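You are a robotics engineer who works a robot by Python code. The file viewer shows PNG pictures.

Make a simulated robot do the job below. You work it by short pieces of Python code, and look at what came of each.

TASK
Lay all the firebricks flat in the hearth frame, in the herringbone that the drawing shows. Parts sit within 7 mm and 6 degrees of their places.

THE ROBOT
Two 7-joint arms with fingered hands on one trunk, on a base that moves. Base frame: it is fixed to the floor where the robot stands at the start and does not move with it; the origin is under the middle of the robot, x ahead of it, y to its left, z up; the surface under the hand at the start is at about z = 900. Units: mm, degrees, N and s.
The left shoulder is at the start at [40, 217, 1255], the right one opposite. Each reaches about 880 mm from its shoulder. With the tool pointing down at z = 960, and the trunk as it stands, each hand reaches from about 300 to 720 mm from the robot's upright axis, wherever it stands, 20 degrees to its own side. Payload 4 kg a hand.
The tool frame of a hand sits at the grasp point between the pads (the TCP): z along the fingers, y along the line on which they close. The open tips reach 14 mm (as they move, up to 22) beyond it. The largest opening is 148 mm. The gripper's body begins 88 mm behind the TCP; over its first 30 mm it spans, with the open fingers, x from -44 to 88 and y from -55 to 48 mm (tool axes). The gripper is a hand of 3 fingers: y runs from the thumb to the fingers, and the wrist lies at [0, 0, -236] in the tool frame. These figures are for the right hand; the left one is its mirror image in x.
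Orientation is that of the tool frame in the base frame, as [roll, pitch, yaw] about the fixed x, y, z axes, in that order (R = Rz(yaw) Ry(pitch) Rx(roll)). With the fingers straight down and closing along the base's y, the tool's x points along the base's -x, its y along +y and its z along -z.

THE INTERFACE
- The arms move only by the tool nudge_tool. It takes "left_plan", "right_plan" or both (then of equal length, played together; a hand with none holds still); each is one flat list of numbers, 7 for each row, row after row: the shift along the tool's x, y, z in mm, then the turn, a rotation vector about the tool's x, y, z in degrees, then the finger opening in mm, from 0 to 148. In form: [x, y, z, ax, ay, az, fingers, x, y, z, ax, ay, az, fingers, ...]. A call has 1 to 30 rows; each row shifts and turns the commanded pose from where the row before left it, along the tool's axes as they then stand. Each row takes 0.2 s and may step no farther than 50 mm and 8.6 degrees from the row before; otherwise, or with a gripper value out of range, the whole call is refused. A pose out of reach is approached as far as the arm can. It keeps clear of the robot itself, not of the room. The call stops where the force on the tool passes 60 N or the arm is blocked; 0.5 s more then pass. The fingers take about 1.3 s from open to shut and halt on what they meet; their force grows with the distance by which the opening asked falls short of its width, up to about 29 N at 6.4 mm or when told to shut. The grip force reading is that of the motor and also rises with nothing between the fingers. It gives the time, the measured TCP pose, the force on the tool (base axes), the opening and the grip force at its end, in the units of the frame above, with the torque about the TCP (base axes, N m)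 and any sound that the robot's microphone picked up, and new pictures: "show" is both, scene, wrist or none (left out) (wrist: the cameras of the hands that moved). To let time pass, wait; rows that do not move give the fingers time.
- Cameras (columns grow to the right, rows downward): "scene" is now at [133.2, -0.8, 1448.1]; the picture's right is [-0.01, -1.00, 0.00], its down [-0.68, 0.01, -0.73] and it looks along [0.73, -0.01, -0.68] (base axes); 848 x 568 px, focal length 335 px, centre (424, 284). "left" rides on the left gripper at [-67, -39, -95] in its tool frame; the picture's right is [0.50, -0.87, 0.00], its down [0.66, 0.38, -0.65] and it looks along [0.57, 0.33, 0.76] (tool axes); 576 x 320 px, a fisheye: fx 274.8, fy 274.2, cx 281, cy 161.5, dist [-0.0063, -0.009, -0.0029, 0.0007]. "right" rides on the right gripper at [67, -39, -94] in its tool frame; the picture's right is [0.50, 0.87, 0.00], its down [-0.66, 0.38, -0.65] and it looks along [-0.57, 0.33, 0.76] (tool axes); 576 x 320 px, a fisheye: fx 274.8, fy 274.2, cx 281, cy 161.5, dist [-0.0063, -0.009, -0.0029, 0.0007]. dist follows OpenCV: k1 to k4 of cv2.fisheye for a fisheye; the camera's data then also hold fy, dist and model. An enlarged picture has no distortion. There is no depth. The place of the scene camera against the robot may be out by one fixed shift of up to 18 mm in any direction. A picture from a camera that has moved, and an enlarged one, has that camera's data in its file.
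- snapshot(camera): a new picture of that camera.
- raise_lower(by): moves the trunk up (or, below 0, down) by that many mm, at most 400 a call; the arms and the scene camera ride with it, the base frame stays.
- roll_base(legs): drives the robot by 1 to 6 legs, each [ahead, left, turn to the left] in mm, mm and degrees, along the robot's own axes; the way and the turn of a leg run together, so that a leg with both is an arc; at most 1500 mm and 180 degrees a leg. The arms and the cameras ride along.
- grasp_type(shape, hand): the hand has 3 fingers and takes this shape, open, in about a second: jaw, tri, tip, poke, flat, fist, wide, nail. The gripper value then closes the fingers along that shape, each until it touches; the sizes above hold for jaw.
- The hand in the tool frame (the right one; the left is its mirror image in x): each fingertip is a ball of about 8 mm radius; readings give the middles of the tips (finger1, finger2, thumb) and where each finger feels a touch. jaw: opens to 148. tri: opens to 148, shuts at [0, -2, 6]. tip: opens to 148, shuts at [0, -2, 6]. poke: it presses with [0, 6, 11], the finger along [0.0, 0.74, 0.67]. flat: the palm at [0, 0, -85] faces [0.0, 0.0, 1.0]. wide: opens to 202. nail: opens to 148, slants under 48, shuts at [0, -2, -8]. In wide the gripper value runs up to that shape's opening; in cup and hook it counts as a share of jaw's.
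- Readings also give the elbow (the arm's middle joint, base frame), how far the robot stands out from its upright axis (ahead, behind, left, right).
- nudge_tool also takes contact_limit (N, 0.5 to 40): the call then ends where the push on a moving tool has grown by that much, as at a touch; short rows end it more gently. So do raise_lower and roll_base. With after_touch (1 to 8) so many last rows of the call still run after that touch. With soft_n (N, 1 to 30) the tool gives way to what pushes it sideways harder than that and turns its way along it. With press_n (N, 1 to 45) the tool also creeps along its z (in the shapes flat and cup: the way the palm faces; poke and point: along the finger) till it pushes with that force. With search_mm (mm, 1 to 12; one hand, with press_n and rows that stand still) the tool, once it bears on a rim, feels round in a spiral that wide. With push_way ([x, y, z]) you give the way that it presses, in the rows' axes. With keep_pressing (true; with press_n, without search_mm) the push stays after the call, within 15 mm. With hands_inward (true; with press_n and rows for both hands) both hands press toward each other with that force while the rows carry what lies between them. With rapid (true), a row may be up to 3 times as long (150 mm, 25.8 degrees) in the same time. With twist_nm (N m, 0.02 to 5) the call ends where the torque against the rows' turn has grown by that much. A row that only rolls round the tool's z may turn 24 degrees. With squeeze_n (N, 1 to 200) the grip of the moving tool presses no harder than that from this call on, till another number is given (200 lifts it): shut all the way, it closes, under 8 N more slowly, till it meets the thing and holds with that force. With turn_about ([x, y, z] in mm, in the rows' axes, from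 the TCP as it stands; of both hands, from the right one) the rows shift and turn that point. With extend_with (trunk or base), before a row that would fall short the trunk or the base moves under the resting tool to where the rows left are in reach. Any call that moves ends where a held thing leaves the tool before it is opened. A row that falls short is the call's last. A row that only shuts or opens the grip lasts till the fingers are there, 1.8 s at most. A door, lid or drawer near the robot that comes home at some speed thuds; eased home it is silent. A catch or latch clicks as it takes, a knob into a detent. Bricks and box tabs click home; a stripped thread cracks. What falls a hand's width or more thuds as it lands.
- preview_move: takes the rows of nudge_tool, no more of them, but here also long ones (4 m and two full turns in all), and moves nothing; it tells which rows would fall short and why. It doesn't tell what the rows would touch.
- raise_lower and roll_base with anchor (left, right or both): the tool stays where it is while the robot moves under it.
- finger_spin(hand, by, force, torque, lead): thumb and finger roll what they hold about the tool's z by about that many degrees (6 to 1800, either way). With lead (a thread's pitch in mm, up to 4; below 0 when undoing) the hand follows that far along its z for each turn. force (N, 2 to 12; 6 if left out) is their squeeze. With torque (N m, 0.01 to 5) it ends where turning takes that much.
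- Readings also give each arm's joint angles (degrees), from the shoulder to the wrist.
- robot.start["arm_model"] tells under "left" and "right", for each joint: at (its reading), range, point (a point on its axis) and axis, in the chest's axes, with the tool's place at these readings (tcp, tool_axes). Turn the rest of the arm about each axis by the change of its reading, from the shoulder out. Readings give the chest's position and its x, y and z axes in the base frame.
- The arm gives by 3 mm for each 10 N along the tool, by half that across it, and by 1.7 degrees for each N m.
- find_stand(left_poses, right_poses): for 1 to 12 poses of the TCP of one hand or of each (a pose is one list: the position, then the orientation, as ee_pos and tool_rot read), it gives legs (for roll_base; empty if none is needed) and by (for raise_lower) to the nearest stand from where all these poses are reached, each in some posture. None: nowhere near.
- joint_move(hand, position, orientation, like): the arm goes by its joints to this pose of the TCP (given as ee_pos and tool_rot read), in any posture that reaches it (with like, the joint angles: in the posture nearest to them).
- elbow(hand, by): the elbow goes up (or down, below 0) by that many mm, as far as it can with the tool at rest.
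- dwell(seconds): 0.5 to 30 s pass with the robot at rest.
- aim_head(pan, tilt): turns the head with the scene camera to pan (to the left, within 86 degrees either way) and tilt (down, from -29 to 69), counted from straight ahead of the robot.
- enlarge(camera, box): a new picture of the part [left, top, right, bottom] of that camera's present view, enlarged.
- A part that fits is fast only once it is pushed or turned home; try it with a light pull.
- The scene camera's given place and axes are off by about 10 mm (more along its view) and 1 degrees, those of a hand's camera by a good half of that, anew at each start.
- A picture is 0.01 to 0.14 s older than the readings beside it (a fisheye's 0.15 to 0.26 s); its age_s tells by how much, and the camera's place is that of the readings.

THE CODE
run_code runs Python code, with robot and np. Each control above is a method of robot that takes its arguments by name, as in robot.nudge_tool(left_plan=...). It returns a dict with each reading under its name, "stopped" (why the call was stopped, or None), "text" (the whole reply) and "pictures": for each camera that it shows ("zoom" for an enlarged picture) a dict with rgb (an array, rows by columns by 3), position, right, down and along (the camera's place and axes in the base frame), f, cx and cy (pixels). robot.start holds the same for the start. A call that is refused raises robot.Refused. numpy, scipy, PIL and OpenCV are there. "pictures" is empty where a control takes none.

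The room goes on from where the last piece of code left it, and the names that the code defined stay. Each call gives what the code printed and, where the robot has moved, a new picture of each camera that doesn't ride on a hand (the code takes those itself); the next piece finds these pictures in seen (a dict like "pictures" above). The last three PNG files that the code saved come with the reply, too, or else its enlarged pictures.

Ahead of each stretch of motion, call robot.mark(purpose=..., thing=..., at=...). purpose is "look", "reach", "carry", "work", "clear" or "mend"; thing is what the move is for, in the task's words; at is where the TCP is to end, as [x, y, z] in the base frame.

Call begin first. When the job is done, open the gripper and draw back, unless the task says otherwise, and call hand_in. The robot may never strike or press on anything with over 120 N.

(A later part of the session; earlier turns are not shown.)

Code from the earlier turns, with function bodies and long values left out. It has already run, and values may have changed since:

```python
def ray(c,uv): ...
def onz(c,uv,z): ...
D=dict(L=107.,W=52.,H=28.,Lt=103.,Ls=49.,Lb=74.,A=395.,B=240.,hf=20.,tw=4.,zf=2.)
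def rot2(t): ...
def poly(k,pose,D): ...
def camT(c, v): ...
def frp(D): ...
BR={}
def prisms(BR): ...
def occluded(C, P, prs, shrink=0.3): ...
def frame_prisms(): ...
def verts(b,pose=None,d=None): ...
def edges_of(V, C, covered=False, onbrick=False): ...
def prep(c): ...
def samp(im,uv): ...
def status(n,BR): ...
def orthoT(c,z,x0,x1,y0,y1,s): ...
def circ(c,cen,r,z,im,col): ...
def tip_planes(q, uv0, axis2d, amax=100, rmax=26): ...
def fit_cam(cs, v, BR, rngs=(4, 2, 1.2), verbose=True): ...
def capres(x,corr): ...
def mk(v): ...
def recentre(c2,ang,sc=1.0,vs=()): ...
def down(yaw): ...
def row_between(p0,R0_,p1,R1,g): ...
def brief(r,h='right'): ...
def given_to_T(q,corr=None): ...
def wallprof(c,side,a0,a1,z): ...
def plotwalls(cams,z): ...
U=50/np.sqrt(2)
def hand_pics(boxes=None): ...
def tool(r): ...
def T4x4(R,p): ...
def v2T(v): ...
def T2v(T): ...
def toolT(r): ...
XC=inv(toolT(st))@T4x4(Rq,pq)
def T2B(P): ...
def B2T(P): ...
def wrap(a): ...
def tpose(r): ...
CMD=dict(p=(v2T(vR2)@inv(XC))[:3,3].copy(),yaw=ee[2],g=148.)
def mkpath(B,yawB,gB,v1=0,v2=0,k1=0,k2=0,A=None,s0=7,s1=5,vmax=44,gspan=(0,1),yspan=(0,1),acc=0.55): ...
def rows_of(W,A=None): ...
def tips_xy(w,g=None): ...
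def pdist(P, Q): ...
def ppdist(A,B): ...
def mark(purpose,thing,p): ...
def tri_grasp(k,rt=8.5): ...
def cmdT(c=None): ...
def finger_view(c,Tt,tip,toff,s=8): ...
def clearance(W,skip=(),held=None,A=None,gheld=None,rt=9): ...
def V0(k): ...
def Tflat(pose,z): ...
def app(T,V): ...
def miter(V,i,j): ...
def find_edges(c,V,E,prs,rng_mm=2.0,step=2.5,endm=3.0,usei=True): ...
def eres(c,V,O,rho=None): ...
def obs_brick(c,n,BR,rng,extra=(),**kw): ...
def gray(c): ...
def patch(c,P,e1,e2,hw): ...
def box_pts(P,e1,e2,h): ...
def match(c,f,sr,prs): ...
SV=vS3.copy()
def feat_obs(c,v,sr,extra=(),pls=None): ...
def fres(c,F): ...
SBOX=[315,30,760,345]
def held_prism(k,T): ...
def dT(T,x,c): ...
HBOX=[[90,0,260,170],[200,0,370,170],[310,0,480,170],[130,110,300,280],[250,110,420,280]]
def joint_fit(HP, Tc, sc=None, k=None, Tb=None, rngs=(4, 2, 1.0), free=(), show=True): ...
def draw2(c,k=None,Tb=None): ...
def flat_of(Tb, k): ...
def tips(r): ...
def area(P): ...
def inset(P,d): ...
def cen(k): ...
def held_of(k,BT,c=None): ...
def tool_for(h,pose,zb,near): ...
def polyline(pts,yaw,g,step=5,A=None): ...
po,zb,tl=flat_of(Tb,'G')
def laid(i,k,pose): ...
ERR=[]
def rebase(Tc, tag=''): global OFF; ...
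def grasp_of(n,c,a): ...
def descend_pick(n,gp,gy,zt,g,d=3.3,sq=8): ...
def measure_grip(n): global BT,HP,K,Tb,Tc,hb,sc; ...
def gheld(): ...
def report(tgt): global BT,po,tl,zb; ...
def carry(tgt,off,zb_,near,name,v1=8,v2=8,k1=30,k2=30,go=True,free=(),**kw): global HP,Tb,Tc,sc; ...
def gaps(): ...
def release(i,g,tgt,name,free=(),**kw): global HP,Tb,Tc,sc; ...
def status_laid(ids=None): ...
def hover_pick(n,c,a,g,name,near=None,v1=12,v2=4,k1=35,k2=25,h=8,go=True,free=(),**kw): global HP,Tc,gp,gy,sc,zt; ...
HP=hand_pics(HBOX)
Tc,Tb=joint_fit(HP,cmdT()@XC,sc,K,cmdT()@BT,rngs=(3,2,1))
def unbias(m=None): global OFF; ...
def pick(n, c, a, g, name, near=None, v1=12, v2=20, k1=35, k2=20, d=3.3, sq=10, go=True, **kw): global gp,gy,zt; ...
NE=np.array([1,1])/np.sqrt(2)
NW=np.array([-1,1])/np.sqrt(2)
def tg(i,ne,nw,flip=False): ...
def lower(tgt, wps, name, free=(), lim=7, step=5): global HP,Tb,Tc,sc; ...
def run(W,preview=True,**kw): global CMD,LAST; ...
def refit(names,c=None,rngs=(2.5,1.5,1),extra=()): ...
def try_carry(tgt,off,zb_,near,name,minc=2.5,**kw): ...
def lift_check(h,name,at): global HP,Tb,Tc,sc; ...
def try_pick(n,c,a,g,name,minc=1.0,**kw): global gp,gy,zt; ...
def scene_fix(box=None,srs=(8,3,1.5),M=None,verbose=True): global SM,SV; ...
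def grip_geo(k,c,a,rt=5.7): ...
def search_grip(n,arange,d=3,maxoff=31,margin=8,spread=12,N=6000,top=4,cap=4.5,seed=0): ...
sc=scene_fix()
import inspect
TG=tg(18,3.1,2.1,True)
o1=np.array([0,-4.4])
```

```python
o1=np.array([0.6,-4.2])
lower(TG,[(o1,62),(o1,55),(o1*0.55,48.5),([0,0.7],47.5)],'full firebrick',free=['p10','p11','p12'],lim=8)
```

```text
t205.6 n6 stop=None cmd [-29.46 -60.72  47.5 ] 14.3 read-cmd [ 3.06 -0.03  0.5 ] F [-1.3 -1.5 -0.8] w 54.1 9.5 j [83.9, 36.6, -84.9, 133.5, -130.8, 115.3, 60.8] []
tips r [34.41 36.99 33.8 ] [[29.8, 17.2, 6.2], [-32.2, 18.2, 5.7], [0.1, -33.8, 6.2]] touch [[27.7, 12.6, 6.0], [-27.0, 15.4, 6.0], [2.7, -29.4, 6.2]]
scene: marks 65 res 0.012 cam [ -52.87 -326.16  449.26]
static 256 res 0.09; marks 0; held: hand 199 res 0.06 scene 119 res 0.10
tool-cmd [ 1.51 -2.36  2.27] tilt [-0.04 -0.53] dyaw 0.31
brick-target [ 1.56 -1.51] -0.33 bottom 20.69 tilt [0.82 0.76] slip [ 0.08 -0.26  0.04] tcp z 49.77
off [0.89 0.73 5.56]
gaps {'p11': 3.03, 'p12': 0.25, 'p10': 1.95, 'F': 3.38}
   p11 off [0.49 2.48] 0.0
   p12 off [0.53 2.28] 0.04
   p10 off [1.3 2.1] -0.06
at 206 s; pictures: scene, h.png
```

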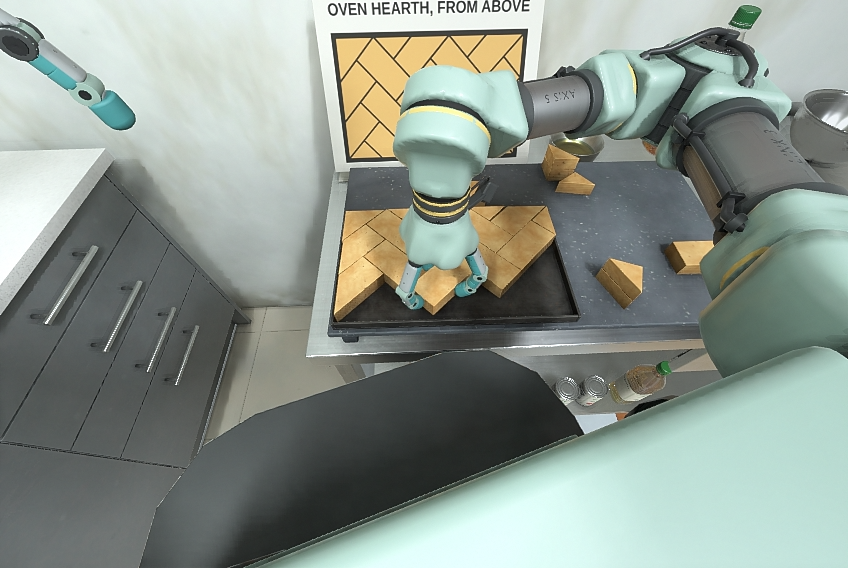

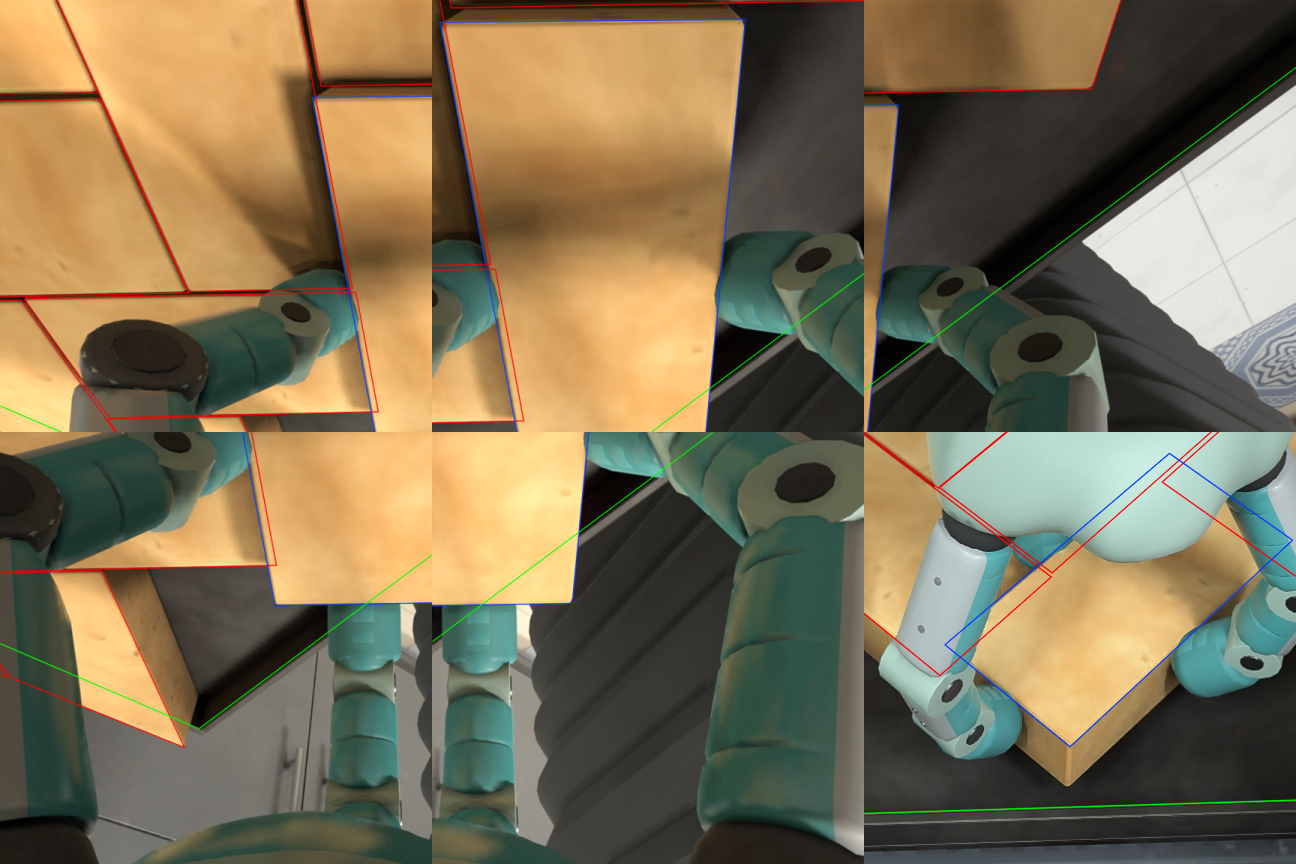

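```python
lower(TG,[([-0.5,0.3],47.4)],'full firebrick',free=['p10','p11','p12'],lim=8)
```

```text
t206.4 n1 stop=None cmd [-29.95 -61.35  47.4 ] 14.6 read-cmd [ 1.35  2.33 -2.6 ] F [ 0.7 -2.4  0.9] w 53.4 9.7 j [83.8, 36.3, -85.2, 132.8, -131.2, 115.2, 60.7] []
tips r [34.41 36.84 33.8 ] [[29.8, 17.2, 6.2], [-32.2, 17.9, 6.2], [0.1, -33.8, 6.2]] touch [[28.4, 12.7, 6.2], [-27.0, 16.2, 6.1], [2.1, -31.5, 7.7]]
scene: marks 65 res 0.01 cam [ -52.48 -326.89  449.34]
static 295 res 0.11; marks 0; held: hand 196 res 0.06 scene 121 res 0.10
tool-cmd [ 0.63  0.97 -0.52] tilt [-0.19 -0.27] dyaw -0.17
brick-target [0.32 0.47] -0.42 bottom 17.8 tilt [0.57 0.83] slip [-0.07  0.77  0.03] tcp z 46.88
off [1.52 1.69 5.04]
gaps {'p11': 0.28, 'p12': -0.23, 'p10': -0.28, 'F': 5.39}
   p11 off [0.77 2.1 ] 0.01
   p12 off [0.5  2.25] -0.1
   p10 off [1.25 2.2 ] -0.11
at 206 s; pictures: scene, h.png
```

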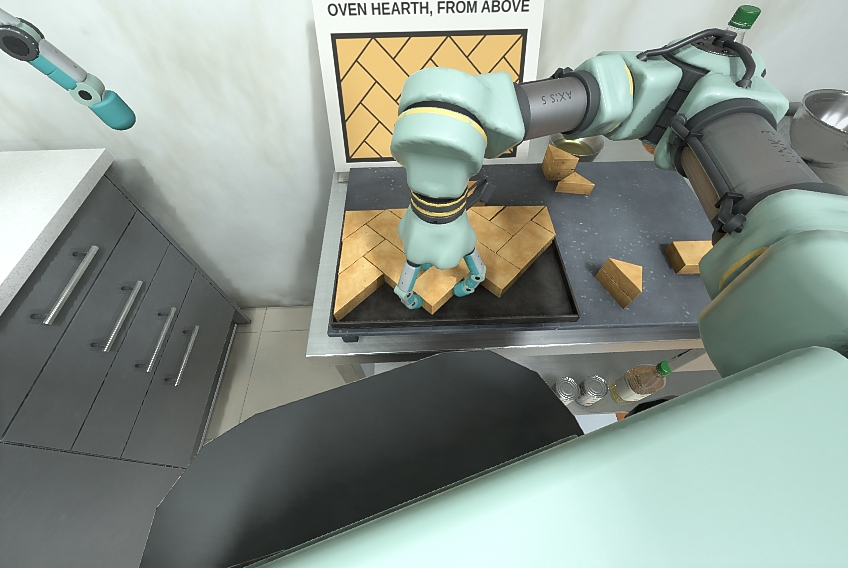

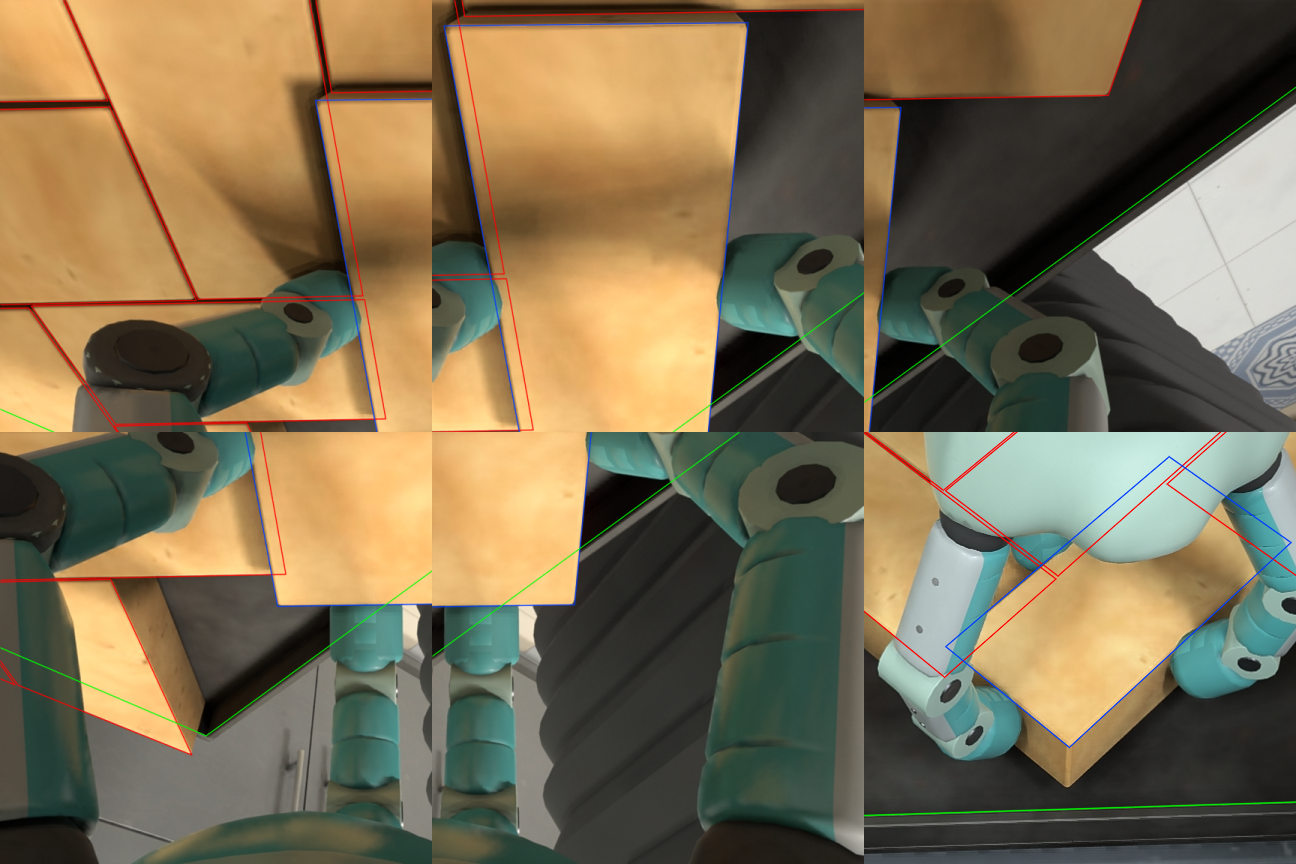

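```python
def release(i,g,tgt,name,free=(),dz=0,**kw):
    global Tc,Tb,sc,HP
    p0=po.copy();z0=zb;c=cen(K);w=dict(CMD,g=float(g));w['p']=CMD['p']+[0,0,dz]
    mark('clear',name,w['p']);r=run([w]+([w] if dz else []),**kw);tips(r)
    if 'sound' in r['text'].lower() or 'thud' in r['text']: print([l for l in r['text'].split('\n') if 'sound' in l.lower() or 'thud' in l])
    sc=scene_fix();HP=hand_pics(HBOX)
    Tc,Tb=joint_fit(HP,Tc,sc,K,Tflat(po,4.1),rngs=(3,2,1),free=free);p1,z1,t1=flat_of(Tb,K)
    cc=lambda p_:p_[:2]+rot2(p_[2])@c
    print('fell',round(z0-z1,1),'shift',cc(p1)-cc(p0),round(wrap(np.degrees(p1[2]-p0[2])),2),'z',round(z1,2),'tilt',t1)
    laid(i,K,p1);rebase(Tc,'open');status_laid([i]+[int(n[1:]) for n in free])
release(18,68,TG,'full firebrick',free=['p10','p11','p12'],dz=1.0)
```

```text
t207.5 n2 stop=None cmd [-29.31 -60.38  47.88] 14.6 read-cmd [ 1.27  2.26 -2.38] F [ 0.  -0.4  0.4] w 68.4 0.1 j [83.9, 36.3, -85.2, 132.7, -131.1, 115.2, 60.5] []
tips r [41.23 42.21 42.3 ] [[36.0, 20.1, 5.9], [-36.5, 21.2, 5.9], [-0.2, -42.3, 5.4]] touch None
scene: marks 65 res 0.011 cam [ -52.83 -326.25  449.25]
static 389 res 0.07; marks 0; held: hand 225 res 0.04 scene 146 res 0.10
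tool-cmd [-0.67  1.53 -1.2 ] tilt [-0.26  0.  ] dyaw -0.17
fell 13.8 shift [-0.54 -1.59] -0.42 z 4.02 tilt [-0.03  0.23]
off [0.86 3.23 3.84]
   p11 off [0.64 2.06] -0.02
   p12 off [0.59 2.35] -0.48
   p10 off [1.02 2.48] -0.29
   p18 off [0.49 2.56] -0.83
at 207 s; pictures: scene, h.png
```

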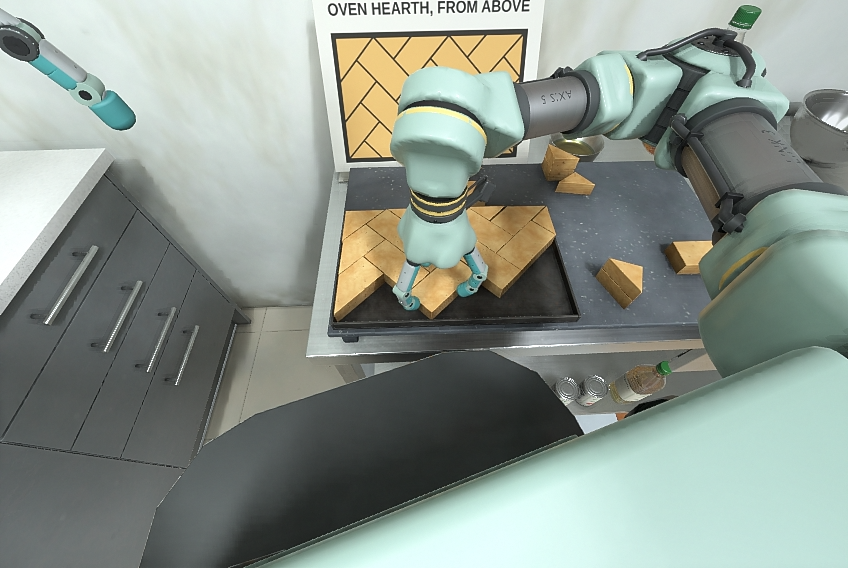

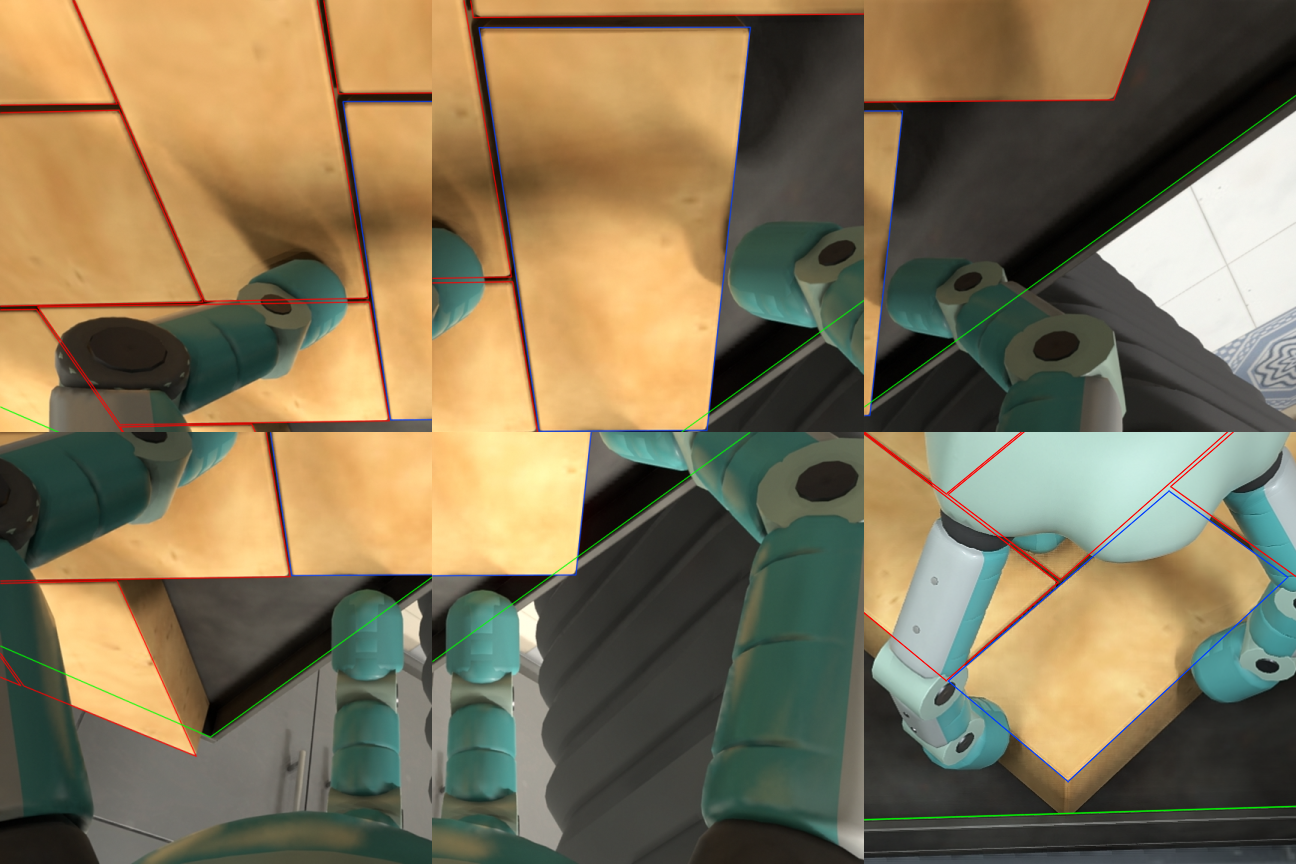

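```python
print([(e['p'].round(0).tolist(),round(e['yaw'])) for e in ERR if e['tag']=='pick'])
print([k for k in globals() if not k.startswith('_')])
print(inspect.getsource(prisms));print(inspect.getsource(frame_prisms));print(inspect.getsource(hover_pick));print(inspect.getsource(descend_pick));print(SBOX,HBOX)
z=robot.enlarge(camera='scene',box=[300,60,560,230])
```

```text
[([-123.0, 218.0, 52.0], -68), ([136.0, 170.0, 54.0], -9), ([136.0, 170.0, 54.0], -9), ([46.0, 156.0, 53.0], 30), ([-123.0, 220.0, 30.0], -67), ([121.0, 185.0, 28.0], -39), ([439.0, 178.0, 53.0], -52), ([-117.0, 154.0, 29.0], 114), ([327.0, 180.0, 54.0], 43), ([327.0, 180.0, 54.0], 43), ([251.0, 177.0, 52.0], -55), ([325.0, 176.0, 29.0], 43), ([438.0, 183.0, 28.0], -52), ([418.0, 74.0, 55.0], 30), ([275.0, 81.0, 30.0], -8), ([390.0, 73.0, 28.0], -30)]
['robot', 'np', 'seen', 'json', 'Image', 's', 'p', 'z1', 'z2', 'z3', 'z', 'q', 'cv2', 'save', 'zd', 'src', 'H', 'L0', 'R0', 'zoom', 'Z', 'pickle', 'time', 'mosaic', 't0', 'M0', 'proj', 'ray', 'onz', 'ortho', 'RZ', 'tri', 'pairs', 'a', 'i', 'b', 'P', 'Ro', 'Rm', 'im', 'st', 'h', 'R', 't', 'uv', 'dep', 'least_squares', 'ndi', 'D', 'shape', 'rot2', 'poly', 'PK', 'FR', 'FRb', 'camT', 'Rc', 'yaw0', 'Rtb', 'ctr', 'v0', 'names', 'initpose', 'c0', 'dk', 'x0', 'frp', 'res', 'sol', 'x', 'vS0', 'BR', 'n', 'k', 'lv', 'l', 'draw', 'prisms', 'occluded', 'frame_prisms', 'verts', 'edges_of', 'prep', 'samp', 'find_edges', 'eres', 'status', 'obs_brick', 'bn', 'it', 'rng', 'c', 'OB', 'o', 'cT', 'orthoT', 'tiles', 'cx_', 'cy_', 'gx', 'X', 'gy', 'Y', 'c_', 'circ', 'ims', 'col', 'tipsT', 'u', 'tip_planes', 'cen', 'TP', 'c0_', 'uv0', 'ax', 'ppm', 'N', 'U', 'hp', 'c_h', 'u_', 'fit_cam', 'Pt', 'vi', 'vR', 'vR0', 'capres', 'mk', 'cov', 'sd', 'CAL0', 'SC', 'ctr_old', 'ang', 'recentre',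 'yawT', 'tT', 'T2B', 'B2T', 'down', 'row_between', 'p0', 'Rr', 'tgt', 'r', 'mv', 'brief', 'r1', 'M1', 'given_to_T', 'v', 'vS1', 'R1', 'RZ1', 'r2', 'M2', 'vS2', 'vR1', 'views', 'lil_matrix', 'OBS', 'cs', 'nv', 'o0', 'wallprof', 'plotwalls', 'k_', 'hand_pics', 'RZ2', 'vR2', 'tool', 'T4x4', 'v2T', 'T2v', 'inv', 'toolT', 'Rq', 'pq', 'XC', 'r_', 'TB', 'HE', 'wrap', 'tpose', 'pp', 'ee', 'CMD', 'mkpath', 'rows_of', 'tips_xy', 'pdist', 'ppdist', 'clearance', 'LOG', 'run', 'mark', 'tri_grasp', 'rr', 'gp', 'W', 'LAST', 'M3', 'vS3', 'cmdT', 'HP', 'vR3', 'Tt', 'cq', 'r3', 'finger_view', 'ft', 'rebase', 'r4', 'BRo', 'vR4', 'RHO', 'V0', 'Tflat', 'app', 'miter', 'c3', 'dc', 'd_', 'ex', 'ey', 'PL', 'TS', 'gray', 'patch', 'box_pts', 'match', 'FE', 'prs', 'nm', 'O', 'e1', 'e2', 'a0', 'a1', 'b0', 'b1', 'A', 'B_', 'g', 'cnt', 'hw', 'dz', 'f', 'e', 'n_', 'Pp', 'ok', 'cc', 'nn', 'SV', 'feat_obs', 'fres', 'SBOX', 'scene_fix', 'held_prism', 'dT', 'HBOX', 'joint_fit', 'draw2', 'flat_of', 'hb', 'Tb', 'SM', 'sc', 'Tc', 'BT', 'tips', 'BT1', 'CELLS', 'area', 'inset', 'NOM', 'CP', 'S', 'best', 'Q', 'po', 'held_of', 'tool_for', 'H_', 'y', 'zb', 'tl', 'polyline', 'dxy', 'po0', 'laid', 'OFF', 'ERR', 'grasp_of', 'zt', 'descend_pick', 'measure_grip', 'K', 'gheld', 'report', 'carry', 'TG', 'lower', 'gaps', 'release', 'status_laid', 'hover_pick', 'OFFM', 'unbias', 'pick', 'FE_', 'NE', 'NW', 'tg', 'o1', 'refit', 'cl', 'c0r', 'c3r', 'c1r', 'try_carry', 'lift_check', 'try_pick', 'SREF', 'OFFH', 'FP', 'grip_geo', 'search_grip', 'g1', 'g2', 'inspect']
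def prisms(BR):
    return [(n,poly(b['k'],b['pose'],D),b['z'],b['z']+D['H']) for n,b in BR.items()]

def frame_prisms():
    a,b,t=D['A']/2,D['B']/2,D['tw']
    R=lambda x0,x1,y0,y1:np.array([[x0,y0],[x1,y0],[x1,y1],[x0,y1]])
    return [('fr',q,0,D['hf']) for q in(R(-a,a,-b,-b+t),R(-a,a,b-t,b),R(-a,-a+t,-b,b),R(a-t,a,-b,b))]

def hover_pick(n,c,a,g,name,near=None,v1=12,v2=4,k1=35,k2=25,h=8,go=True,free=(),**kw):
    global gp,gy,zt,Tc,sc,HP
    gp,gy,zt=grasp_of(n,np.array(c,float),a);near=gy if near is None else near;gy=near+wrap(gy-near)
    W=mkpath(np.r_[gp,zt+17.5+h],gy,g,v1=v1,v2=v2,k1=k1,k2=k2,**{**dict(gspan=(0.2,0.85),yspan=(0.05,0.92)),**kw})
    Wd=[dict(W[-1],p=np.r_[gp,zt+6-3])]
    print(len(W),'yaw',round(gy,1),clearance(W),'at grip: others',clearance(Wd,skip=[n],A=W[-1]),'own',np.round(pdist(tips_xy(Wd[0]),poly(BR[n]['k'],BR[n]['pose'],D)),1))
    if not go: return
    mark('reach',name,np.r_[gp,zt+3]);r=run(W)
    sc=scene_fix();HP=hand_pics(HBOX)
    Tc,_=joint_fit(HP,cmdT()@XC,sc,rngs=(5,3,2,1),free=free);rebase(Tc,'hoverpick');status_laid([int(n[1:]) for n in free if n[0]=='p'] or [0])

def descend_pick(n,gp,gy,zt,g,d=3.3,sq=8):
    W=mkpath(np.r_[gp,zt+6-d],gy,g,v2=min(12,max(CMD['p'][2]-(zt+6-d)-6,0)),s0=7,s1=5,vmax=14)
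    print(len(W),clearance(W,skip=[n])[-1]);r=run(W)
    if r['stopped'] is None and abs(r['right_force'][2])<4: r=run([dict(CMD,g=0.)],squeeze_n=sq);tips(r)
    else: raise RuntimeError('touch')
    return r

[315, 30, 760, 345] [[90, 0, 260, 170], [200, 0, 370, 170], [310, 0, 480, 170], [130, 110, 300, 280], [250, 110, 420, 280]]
at 207 s; pictures: 1382_zoom.png
```

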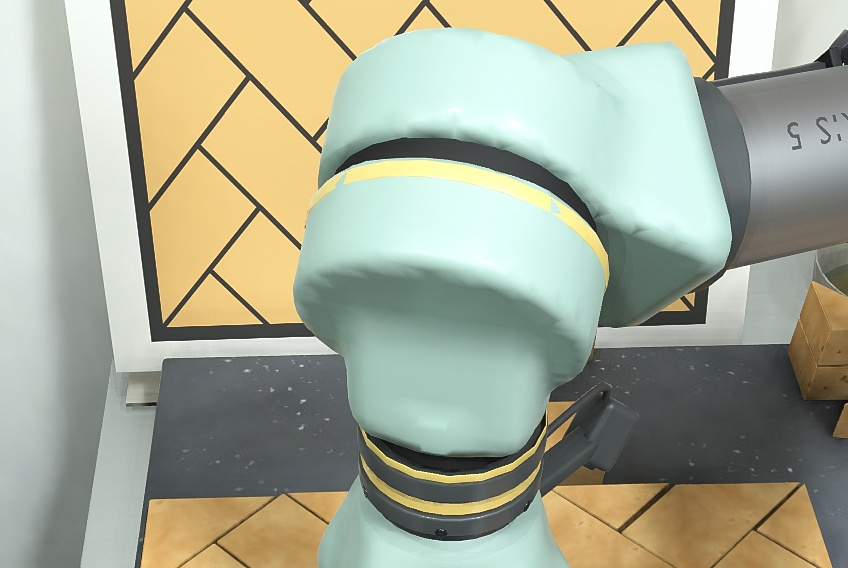

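```python
s_=robot.snapshot(camera='scene')['pictures']['scene']
print({k:(v if k!='rgb' else v.shape) for k,v in s_.items()})
c_s=camT(s_,SV)
uv=np.array([[331,34],[526,30],[518,158],[342,163]],float)
Rr_=np.array([ray(c_s,u) for u in uv]);print(Rr_)
for zb0 in(-55,-45,-35): print(zb0,onz(c_s,np.array([335.,174.]),zb0))
# parallelogram
A_=np.c_[Rr_[0],-Rr_[1],Rr_[2]];t_=np.linalg.solve(A_,Rr_[3]);Pq=np.r_[t_,1][:,None]*Rr_
nrm=np.cross(Pq[1]-Pq[0],Pq[3]-Pq[0]);nrm/=np.linalg.norm(nrm);print(nrm)
for zb0 in(-55,-45,-35):
    p0_=onz(c_s,np.array([335.,174.]),zb0);sc_=((p0_-c_s['position'])@nrm)/(Pq[0]@nrm);print((c_s['position']+Pq*sc_).round(0).tolist())
```

```text
{'position': array([ 234.3,  273.5, 1419.5]), 'right': array([-0.34, -0.94,  0.  ]), 'down': array([-0.79,  0.28, -0.54]), 'along': array([ 0.51, -0.18, -0.84]), 'f': 334.6, 'cx': 424.0, 'cy': 284.0, 'age_s': 0.114, 'rgb': (568, 848, 3)}
[[-0.19  0.92 -0.34]
 [ 0.26  0.91 -0.33]
 [ 0.28  0.77 -0.57]
 [-0.2   0.78 -0.59]]
-55 [-237.36  309.23  -55.  ]
-45 [-233.7   296.63  -45.  ]
-35 [-230.04  284.03  -35.  ]
[-0.01  0.77 -0.64]
[[-218.0, 483.0, 155.0], [185.0, 486.0, 154.0], [183.0, 328.0, -37.0], [-219.0, 324.0, -37.0]]
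[[-214.0, 467.0, 161.0], [180.0, 470.0, 160.0], [178.0, 315.0, -28.0], [-216.0, 311.0, -27.0]]
[[-211.0, 450.0, 166.0], [175.0, 454.0, 166.0], [174.0, 302.0, -18.0], [-213.0, 298.0, -18.0]]
at 207 s; pictures: none, as the robot has not moved
```

```python
print(grip_geo('B',np.array([-31,23.5]),-96))
OFFM=np.array([0.6,1.0,1.8])
pick('T2',[-31,23.5],-96,78,'cut firebrick',near=-6,k1=25,k2=28,v1=12,v2=26,d=2.7,go=False)
```

```text
[[ 2.   36.49  9.   10.24]
 [ 0.   40.17 24.    9.65]
 [ 3.   29.36  6.   33.8 ]]
14 yaw -5.9 [(3.6, 'tip-p11'), (13.4, 'tip-p11'), (21.5, 'tip-p11'), (25.7, 'tip-p10'), (28.6, 'tip-p10'), (30.4, 'tip-p11'), (30.7, 'tip-p4'), (29.8, 'tip-p6'), (30.3, 'tip-F1l'), (26.2, 'tip-F1l'), (21.7, 'tip-T2'), (9.0, 'tip-T2'), (3.3, 'tip-T2'), (2.9, 'tip-T2')] at grip: others [(6.0, 'tip-F1l')] own [16.1 11.9 23.2]
at 207 s; pictures: none, as the robot has not moved
```

```python
print(try_pick('T2',[-31,23.5],-96,80,'cut firebrick',near=-6,k1=25,k2=28,v1=12,v2=26,d=2.7))
```

```text
14 yaw -5.9 [(3.6, 'tip-p11'), (13.4, 'tip-p11'), (21.5, 'tip-p11'), (25.7, 'tip-p10'), (28.6, 'tip-p10'), (30.4, 'tip-p11'), (30.7, 'tip-p4'), (29.8, 'tip-p6'), (30.3, 'tip-F1l'), (26.2, 'tip-F1l'), (22.1, 'tip-T2'), (9.6, 'tip-T2'), (4.2, 'tip-T2'), (3.9, 'tip-T2')] at grip: others [(5.5, 'tip-F1l')] own [17.1 12.9 24.2]
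t210.8 n14 stop=None cmd [ 17.94 223.86  28.49] -5.9 read-cmd [ 1.68  4.55 -1.39] F [ 0.3  0.4 -0.2] w 79.5 0.0 j [87.2, 32.9, -90.1, 67.0, -124.9, 105.8, 23.3] []
t213.4 n1 stop=None cmd [ 17.94 223.86  28.49] -5.9 read-cmd [-0.28  2.39 -1.99] F [0.3 0.1 0. ] w 53.5 9.4 j [87.1, 33.0, -90.0, 67.2, -125.0, 105.8, 23.5] []
tips r [36.62 38.28 29.22] [[32.0, 17.8, 4.8], [-33.0, 19.4, 5.5], [1.0, -29.2, 4.4]] touch [[26.6, 14.6, 6.3], [-29.0, 19.4, 4.7], [0.3, -23.9, 5.2]]
scene: marks 74 res 0.011 cam [ -52.66 -325.2   449.16]
static 232 res 0.09; marks 1 res 0.81; held: hand 180 res 0.02 scene 106 res 0.07
tool-cmd [ 0.98  1.23 -1.06] tilt [-0.21 -0.22] dyaw 0.17
brick moved [0.89 1.09] 1.47 z -0.47 tilt [-0.11  0.07] depth 3.29
off [1.58 2.23 0.74]
True
at 213 s; pictures: scene, h.png
```

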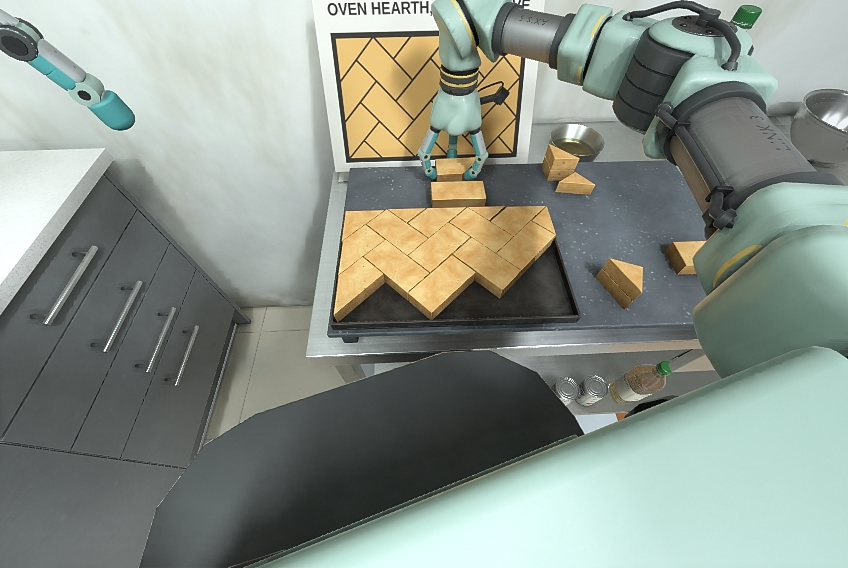

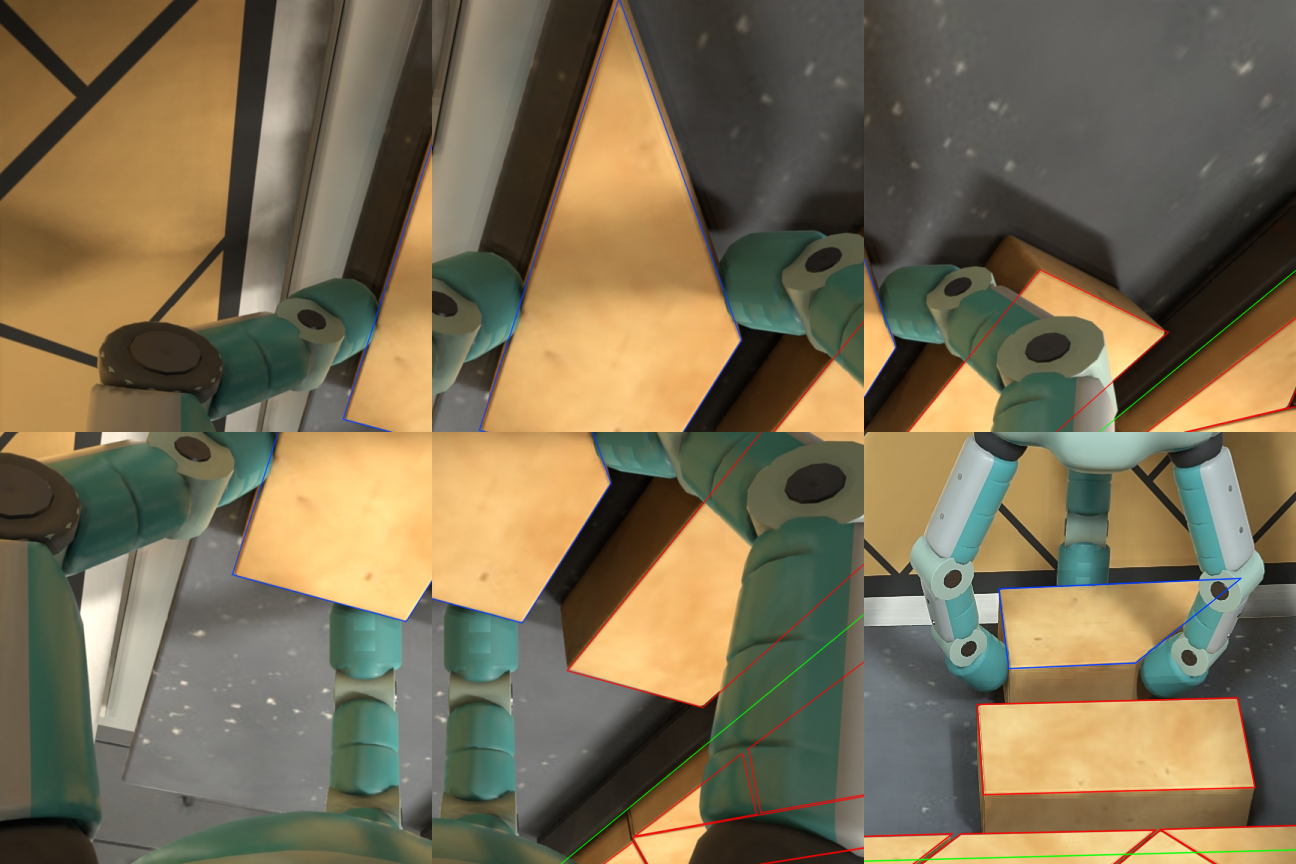

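```python
refit(['p10','p15','p18','p12','p13','F1l']);status_laid([10,15,18,12,13])
def gaps_at(k,p_):
    Q=poly(k,p_,D);out={n:round(float(ppdist(Q,poly(b['k'],b['pose'],D))),2) for n,b in BR.items() if b.get('laid')}
    out={n:v for n,v in out.items() if v<7}
    for n,v in(('L',Q[:,0].min()+5*U),('R',5*U-Q[:,0].max()),('F',Q[:,1].min()+3*U),('B',3*U-Q[:,1].max())):
        if v<7: out[n]=round(float(v),2)
    return out
for ne,nw in[(0,0),(1,0.5),(3,2),(3.2,2.4)]: print(ne,nw,(ne*NE+nw*NW).round(1),gaps_at('B',tg(16,ne,nw)))
```

```text
p10 195 res 0.1 moved [ 0.04 -0.  ] 0.17
p15 220 res 0.07 moved [ 0.05 -0.05] 0.01
p18 270 res 0.1 moved [-0.05  0.02] -0.05
p12 199 res 0.12 moved [-0.01 -0.22] 0.32
p13 160 res 0.04 moved [-0.12 -0.07] 0.03
F1l 195 res 0.05 moved [ 0.08 -0.05] -0.12
   p13 off [-0.63  0.86] -0.33
   p12 off [0.58 2.13] -0.15
   p10 off [1.06 2.47] -0.13
   p15 off [1.34 3.36] 0.27
   p18 off [0.44 2.57] -0.89
0 0 [0. 0.] {'p10': 3.95, 'p15': 2.89, 'p18': 3.33, 'F': 0.75}
1 0.5 [0.4 1.1] {'p10': 2.95, 'p15': 2.39, 'p18': 2.33, 'F': 1.81}
3 2 [0.7 3.5] {'p10': 0.95, 'p15': 0.9, 'p18': 0.35, 'F': 4.28}
3.2 2.4 [0.6 4. ] {'p10': 0.75, 'p15': 0.5, 'p18': 0.15, 'F': 4.71}
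at 213 s; pictures: none, as the robot has not moved
```

```python
TG=tg(16,3.1,2.2);o1=np.array([-0.2,-3.2])
unbias(np.array([0.6,2.4,3.2]))
print(try_carry(TG,o1+[0,-1],35,-51,'cut firebrick',v1=30,v2=8,k1=35,k2=35,free=['p10','p15','p18']))
```

```text
14 yaw -52.3 [(15.9, 'tip-F1l'), (20.8, 'brick-F1l'), (18.2, 'brick-F1l'), (21.7, 'brick-F1l'), (28.9, 'brick-F1l'), (30.0, 'brick-p4'), (33.1, 'brick-p3'), (34.7, 'brick-p11'), (34.1, 'brick-p10'), (31.8, 'brick-p10'), (28.1, 'brick-p10'), (22.6, 'brick-p10'), (13.7, 'brick-p18'), (6.6, 'brick-p18')]
t217.6 n14 stop=None cmd [-100.17  -75.23   62.88] -52.3 read-cmd [ 2.59  0.37 -2.28] F [-0.6  0.3 -0.7] w 52.7 10.0 j [78.8, 22.5, -76.2, 126.2, -139.9, 130.1, 124.4] []
tips r [36.24 39.15 30.6 ] [[31.4, 18.1, 5.5], [-34.0, 19.4, 6.4], [0.4, -30.6, 4.7]] touch [[26.4, 14.3, 6.3], [-28.9, 17.7, 6.2], [1.1, -24.6, 5.0]]
scene: marks 47 res 0.011 cam [ -53.55 -326.12  449.91]
static 489 res 0.04; marks 0; held: hand 169 res 0.05 scene 177 res 0.16
tool-cmd [ 0.36 -0.64 -0.5 ] tilt [ 0.13 -0.17] dyaw -0.08
brick-target [ 0.55 -4.74] 0.44 bottom 34.16 tilt [0.54 0.72] slip [ 0.13 -0.37  0.36] tcp z 62.38
off [0.96 1.76 2.7 ]
gaps {'p10': 3.61, 'p15': 4.56, 'p18': 2.81, 'F': -0.33}
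   p10 off [0.91 2.91] -0.53
   p15 off [1.31 3.52] 0.17
   p18 off [0.41 2.65] -0.84
True
at 218 s; pictures: scene, h.png
```

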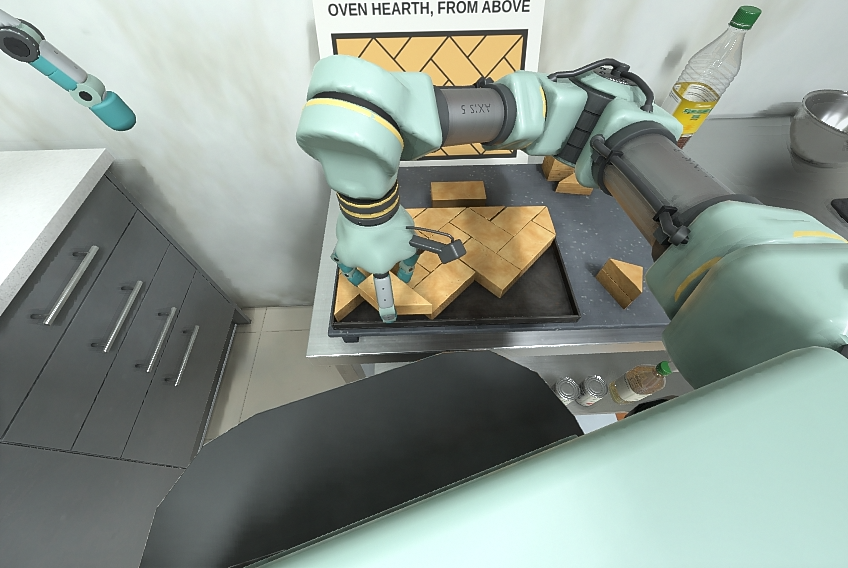

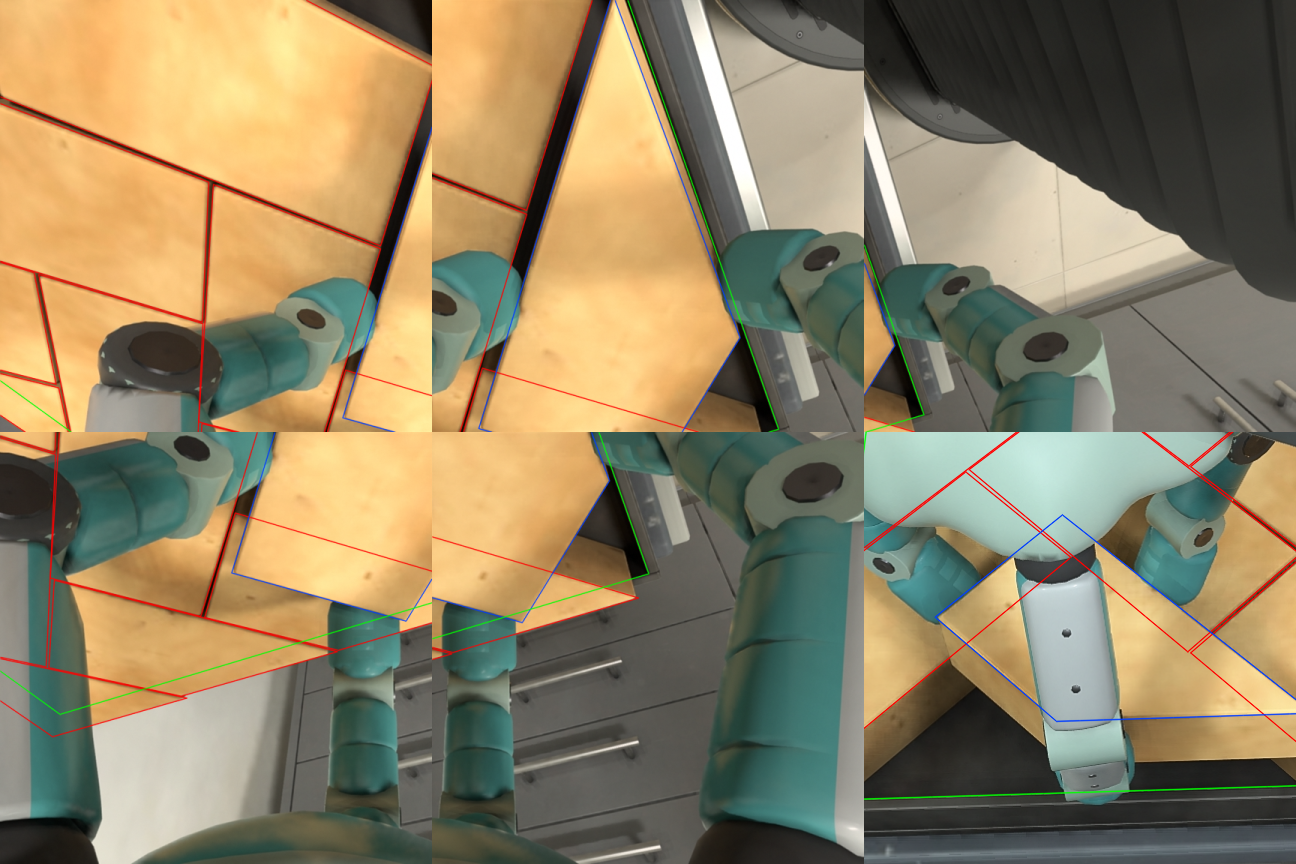

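```python
lower(TG,[([0,-4],61),([0,-3.8],54),([0,-1.0],49.5),([0,0.6],47.6)],'cut firebrick',free=['p10','p15','p18'],lim=8)
```

```text
t219.2 n6 stop=None cmd [-100.33  -70.47   47.6 ] -52.7 read-cmd [0.45 2.86 0.1 ] F [ 0.  -0.4 -2.4] w 52.7 10.0 j [77.6, 22.8, -77.6, 125.1, -141.4, 128.7, 124.0] []
tips r [36.24 38.76 29.91] [[31.4, 18.1, 5.5], [-34.0, 18.6, 5.1], [0.6, -29.9, 5.9]] touch [[26.9, 13.8, 6.0], [-29.0, 17.9, 4.8], [1.0, -24.5, 6.2]]
scene: marks 49 res 0.011 cam [ -53.55 -326.23  449.92]
static 419 res 0.04; marks 0; held: hand 99 res 0.10 scene 186 res 0.10
tool-cmd [ 0.41 -0.56  1.88] tilt [0.29 0.16] dyaw -0.02
brick-target [0.09 0.39] -0.44 bottom 21.04 tilt [-0.49  0.41] slip [-0.45  0.13  0.2 ] tcp z 49.48
off [1.36 1.21 4.59]
gaps {'p10': 0.41, 'p15': 0.46, 'p18': 0.4, 'F': 4.45}
   p10 off [0.91 2.89] -0.56
   p15 off [1.37 3.6 ] 0.14
   p18 off [0.39 2.65] -0.82
at 219 s; pictures: scene, h.png
```

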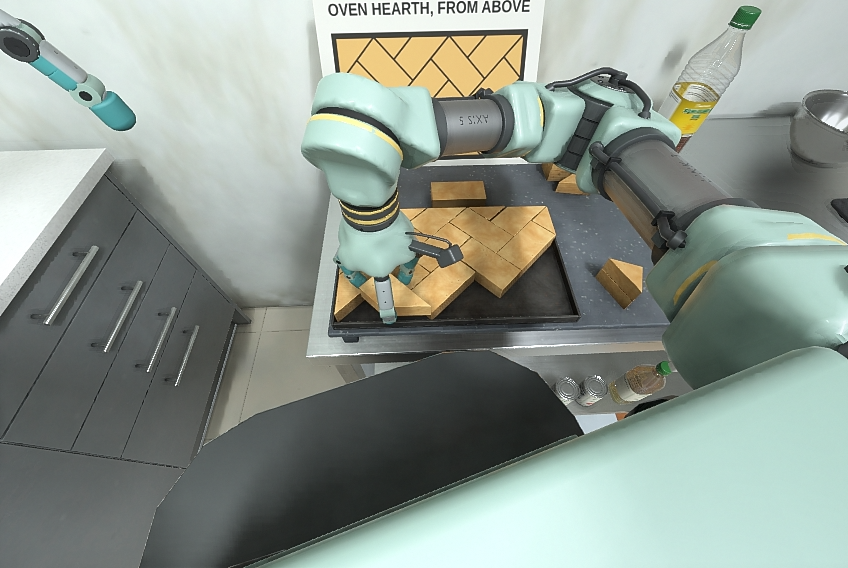

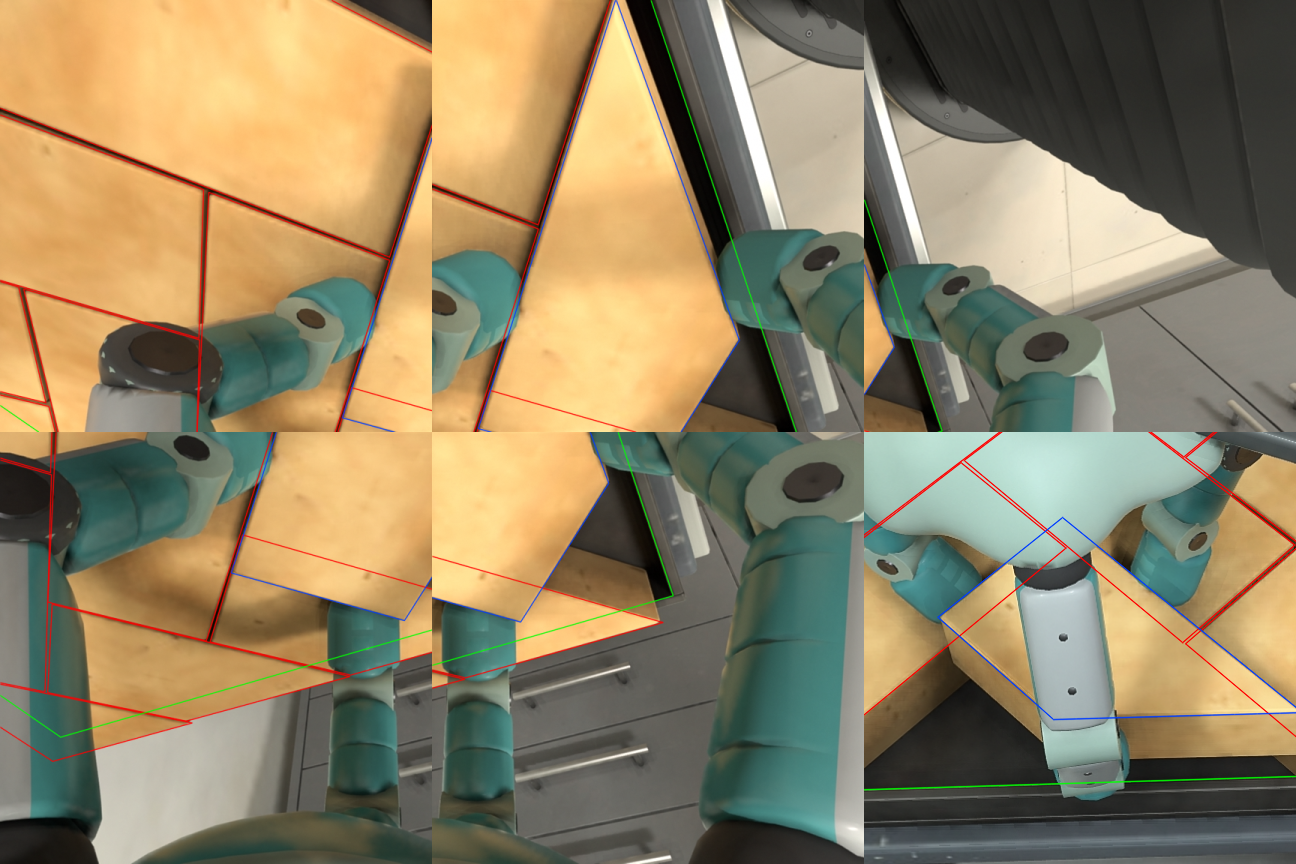

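```python
def release(i,g,tgt,name,free=(),dz=0,pre=None,**kw):
    global Tc,Tb,sc,HP
    p0=po.copy();z0=zb;c=cen(K);w=dict(CMD,g=float(g));w['p']=CMD['p']+[0,0,dz];Wr=[]
    if pre is not None:
        w['p']=w['p']+pre;Wr=[dict(CMD,p=CMD['p']+pre)]*2;z0+=pre[2];p0[:2]+=pre[:2]
    mark('clear',name,w['p']);r=run(Wr+[w]+([w] if dz or Wr else []),**kw);tips(r)
    if 'sound' in r['text'].lower() or 'thud' in r['text']: print([l for l in r['text'].split('\n') if 'sound' in l.lower() or 'thud' in l])
    sc=scene_fix();HP=hand_pics(HBOX)
    Tc,Tb=joint_fit(HP,cmdT()@XC,sc,K,Tflat(p0,4.1),rngs=(4,3,2,1),free=free);p1,z1,t1=flat_of(Tb,K)
    cc=lambda p_:p_[:2]+rot2(p_[2])@c
    print('fell',round(z0-z1,1),'shift',cc(p1)-cc(p0),round(wrap(np.degrees(p1[2]-p0[2])),2),'z',round(z1,2),'tilt',t1)
    laid(i,K,p1);rebase(Tc,'open');status_laid([i]+[int(n[1:]) for n in free])
release(16,70,TG,'cut firebrick',free=['p10','p15','p18'],pre=np.array([0,0,-1.4]))
```

```text
t220.9 n4 stop=None cmd [-99.93 -71.03  48.08] -52.7 read-cmd [ 0.96  2.13 -3.08] F [0.6 0.6 0.3] w 70.3 0.1 j [77.4, 22.8, -77.8, 125.1, -141.6, 128.5, 124.0] []
tips r [42.   43.88 43.  ] [[36.6, 20.6, 6.7], [-38.2, 21.6, 5.9], [0.6, -43.0, 6.1]] touch None
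scene: marks 51 res 0.011 cam [ -53.52 -326.31  449.88]
static 348 res 0.04; marks 0; held: hand 39 res 0.01 scene 74 res 0.11
tool-cmd [-0.45  0.73 -1.49] tilt [0.26 0.1 ] dyaw 0.07
fell 23.0 shift [0.3  4.72] 1.66 z -3.37 tilt [10.39 -6.42]
off [0.91 1.94 3.1 ]
   p10 off [0.95 3.  ] -0.49
   p15 off [1.35 3.74] 0.12
   p18 off [0.37 2.69] -0.76
   p16 off [1.02 8.86] 1.22
at 221 s; pictures: scene, h.png
```

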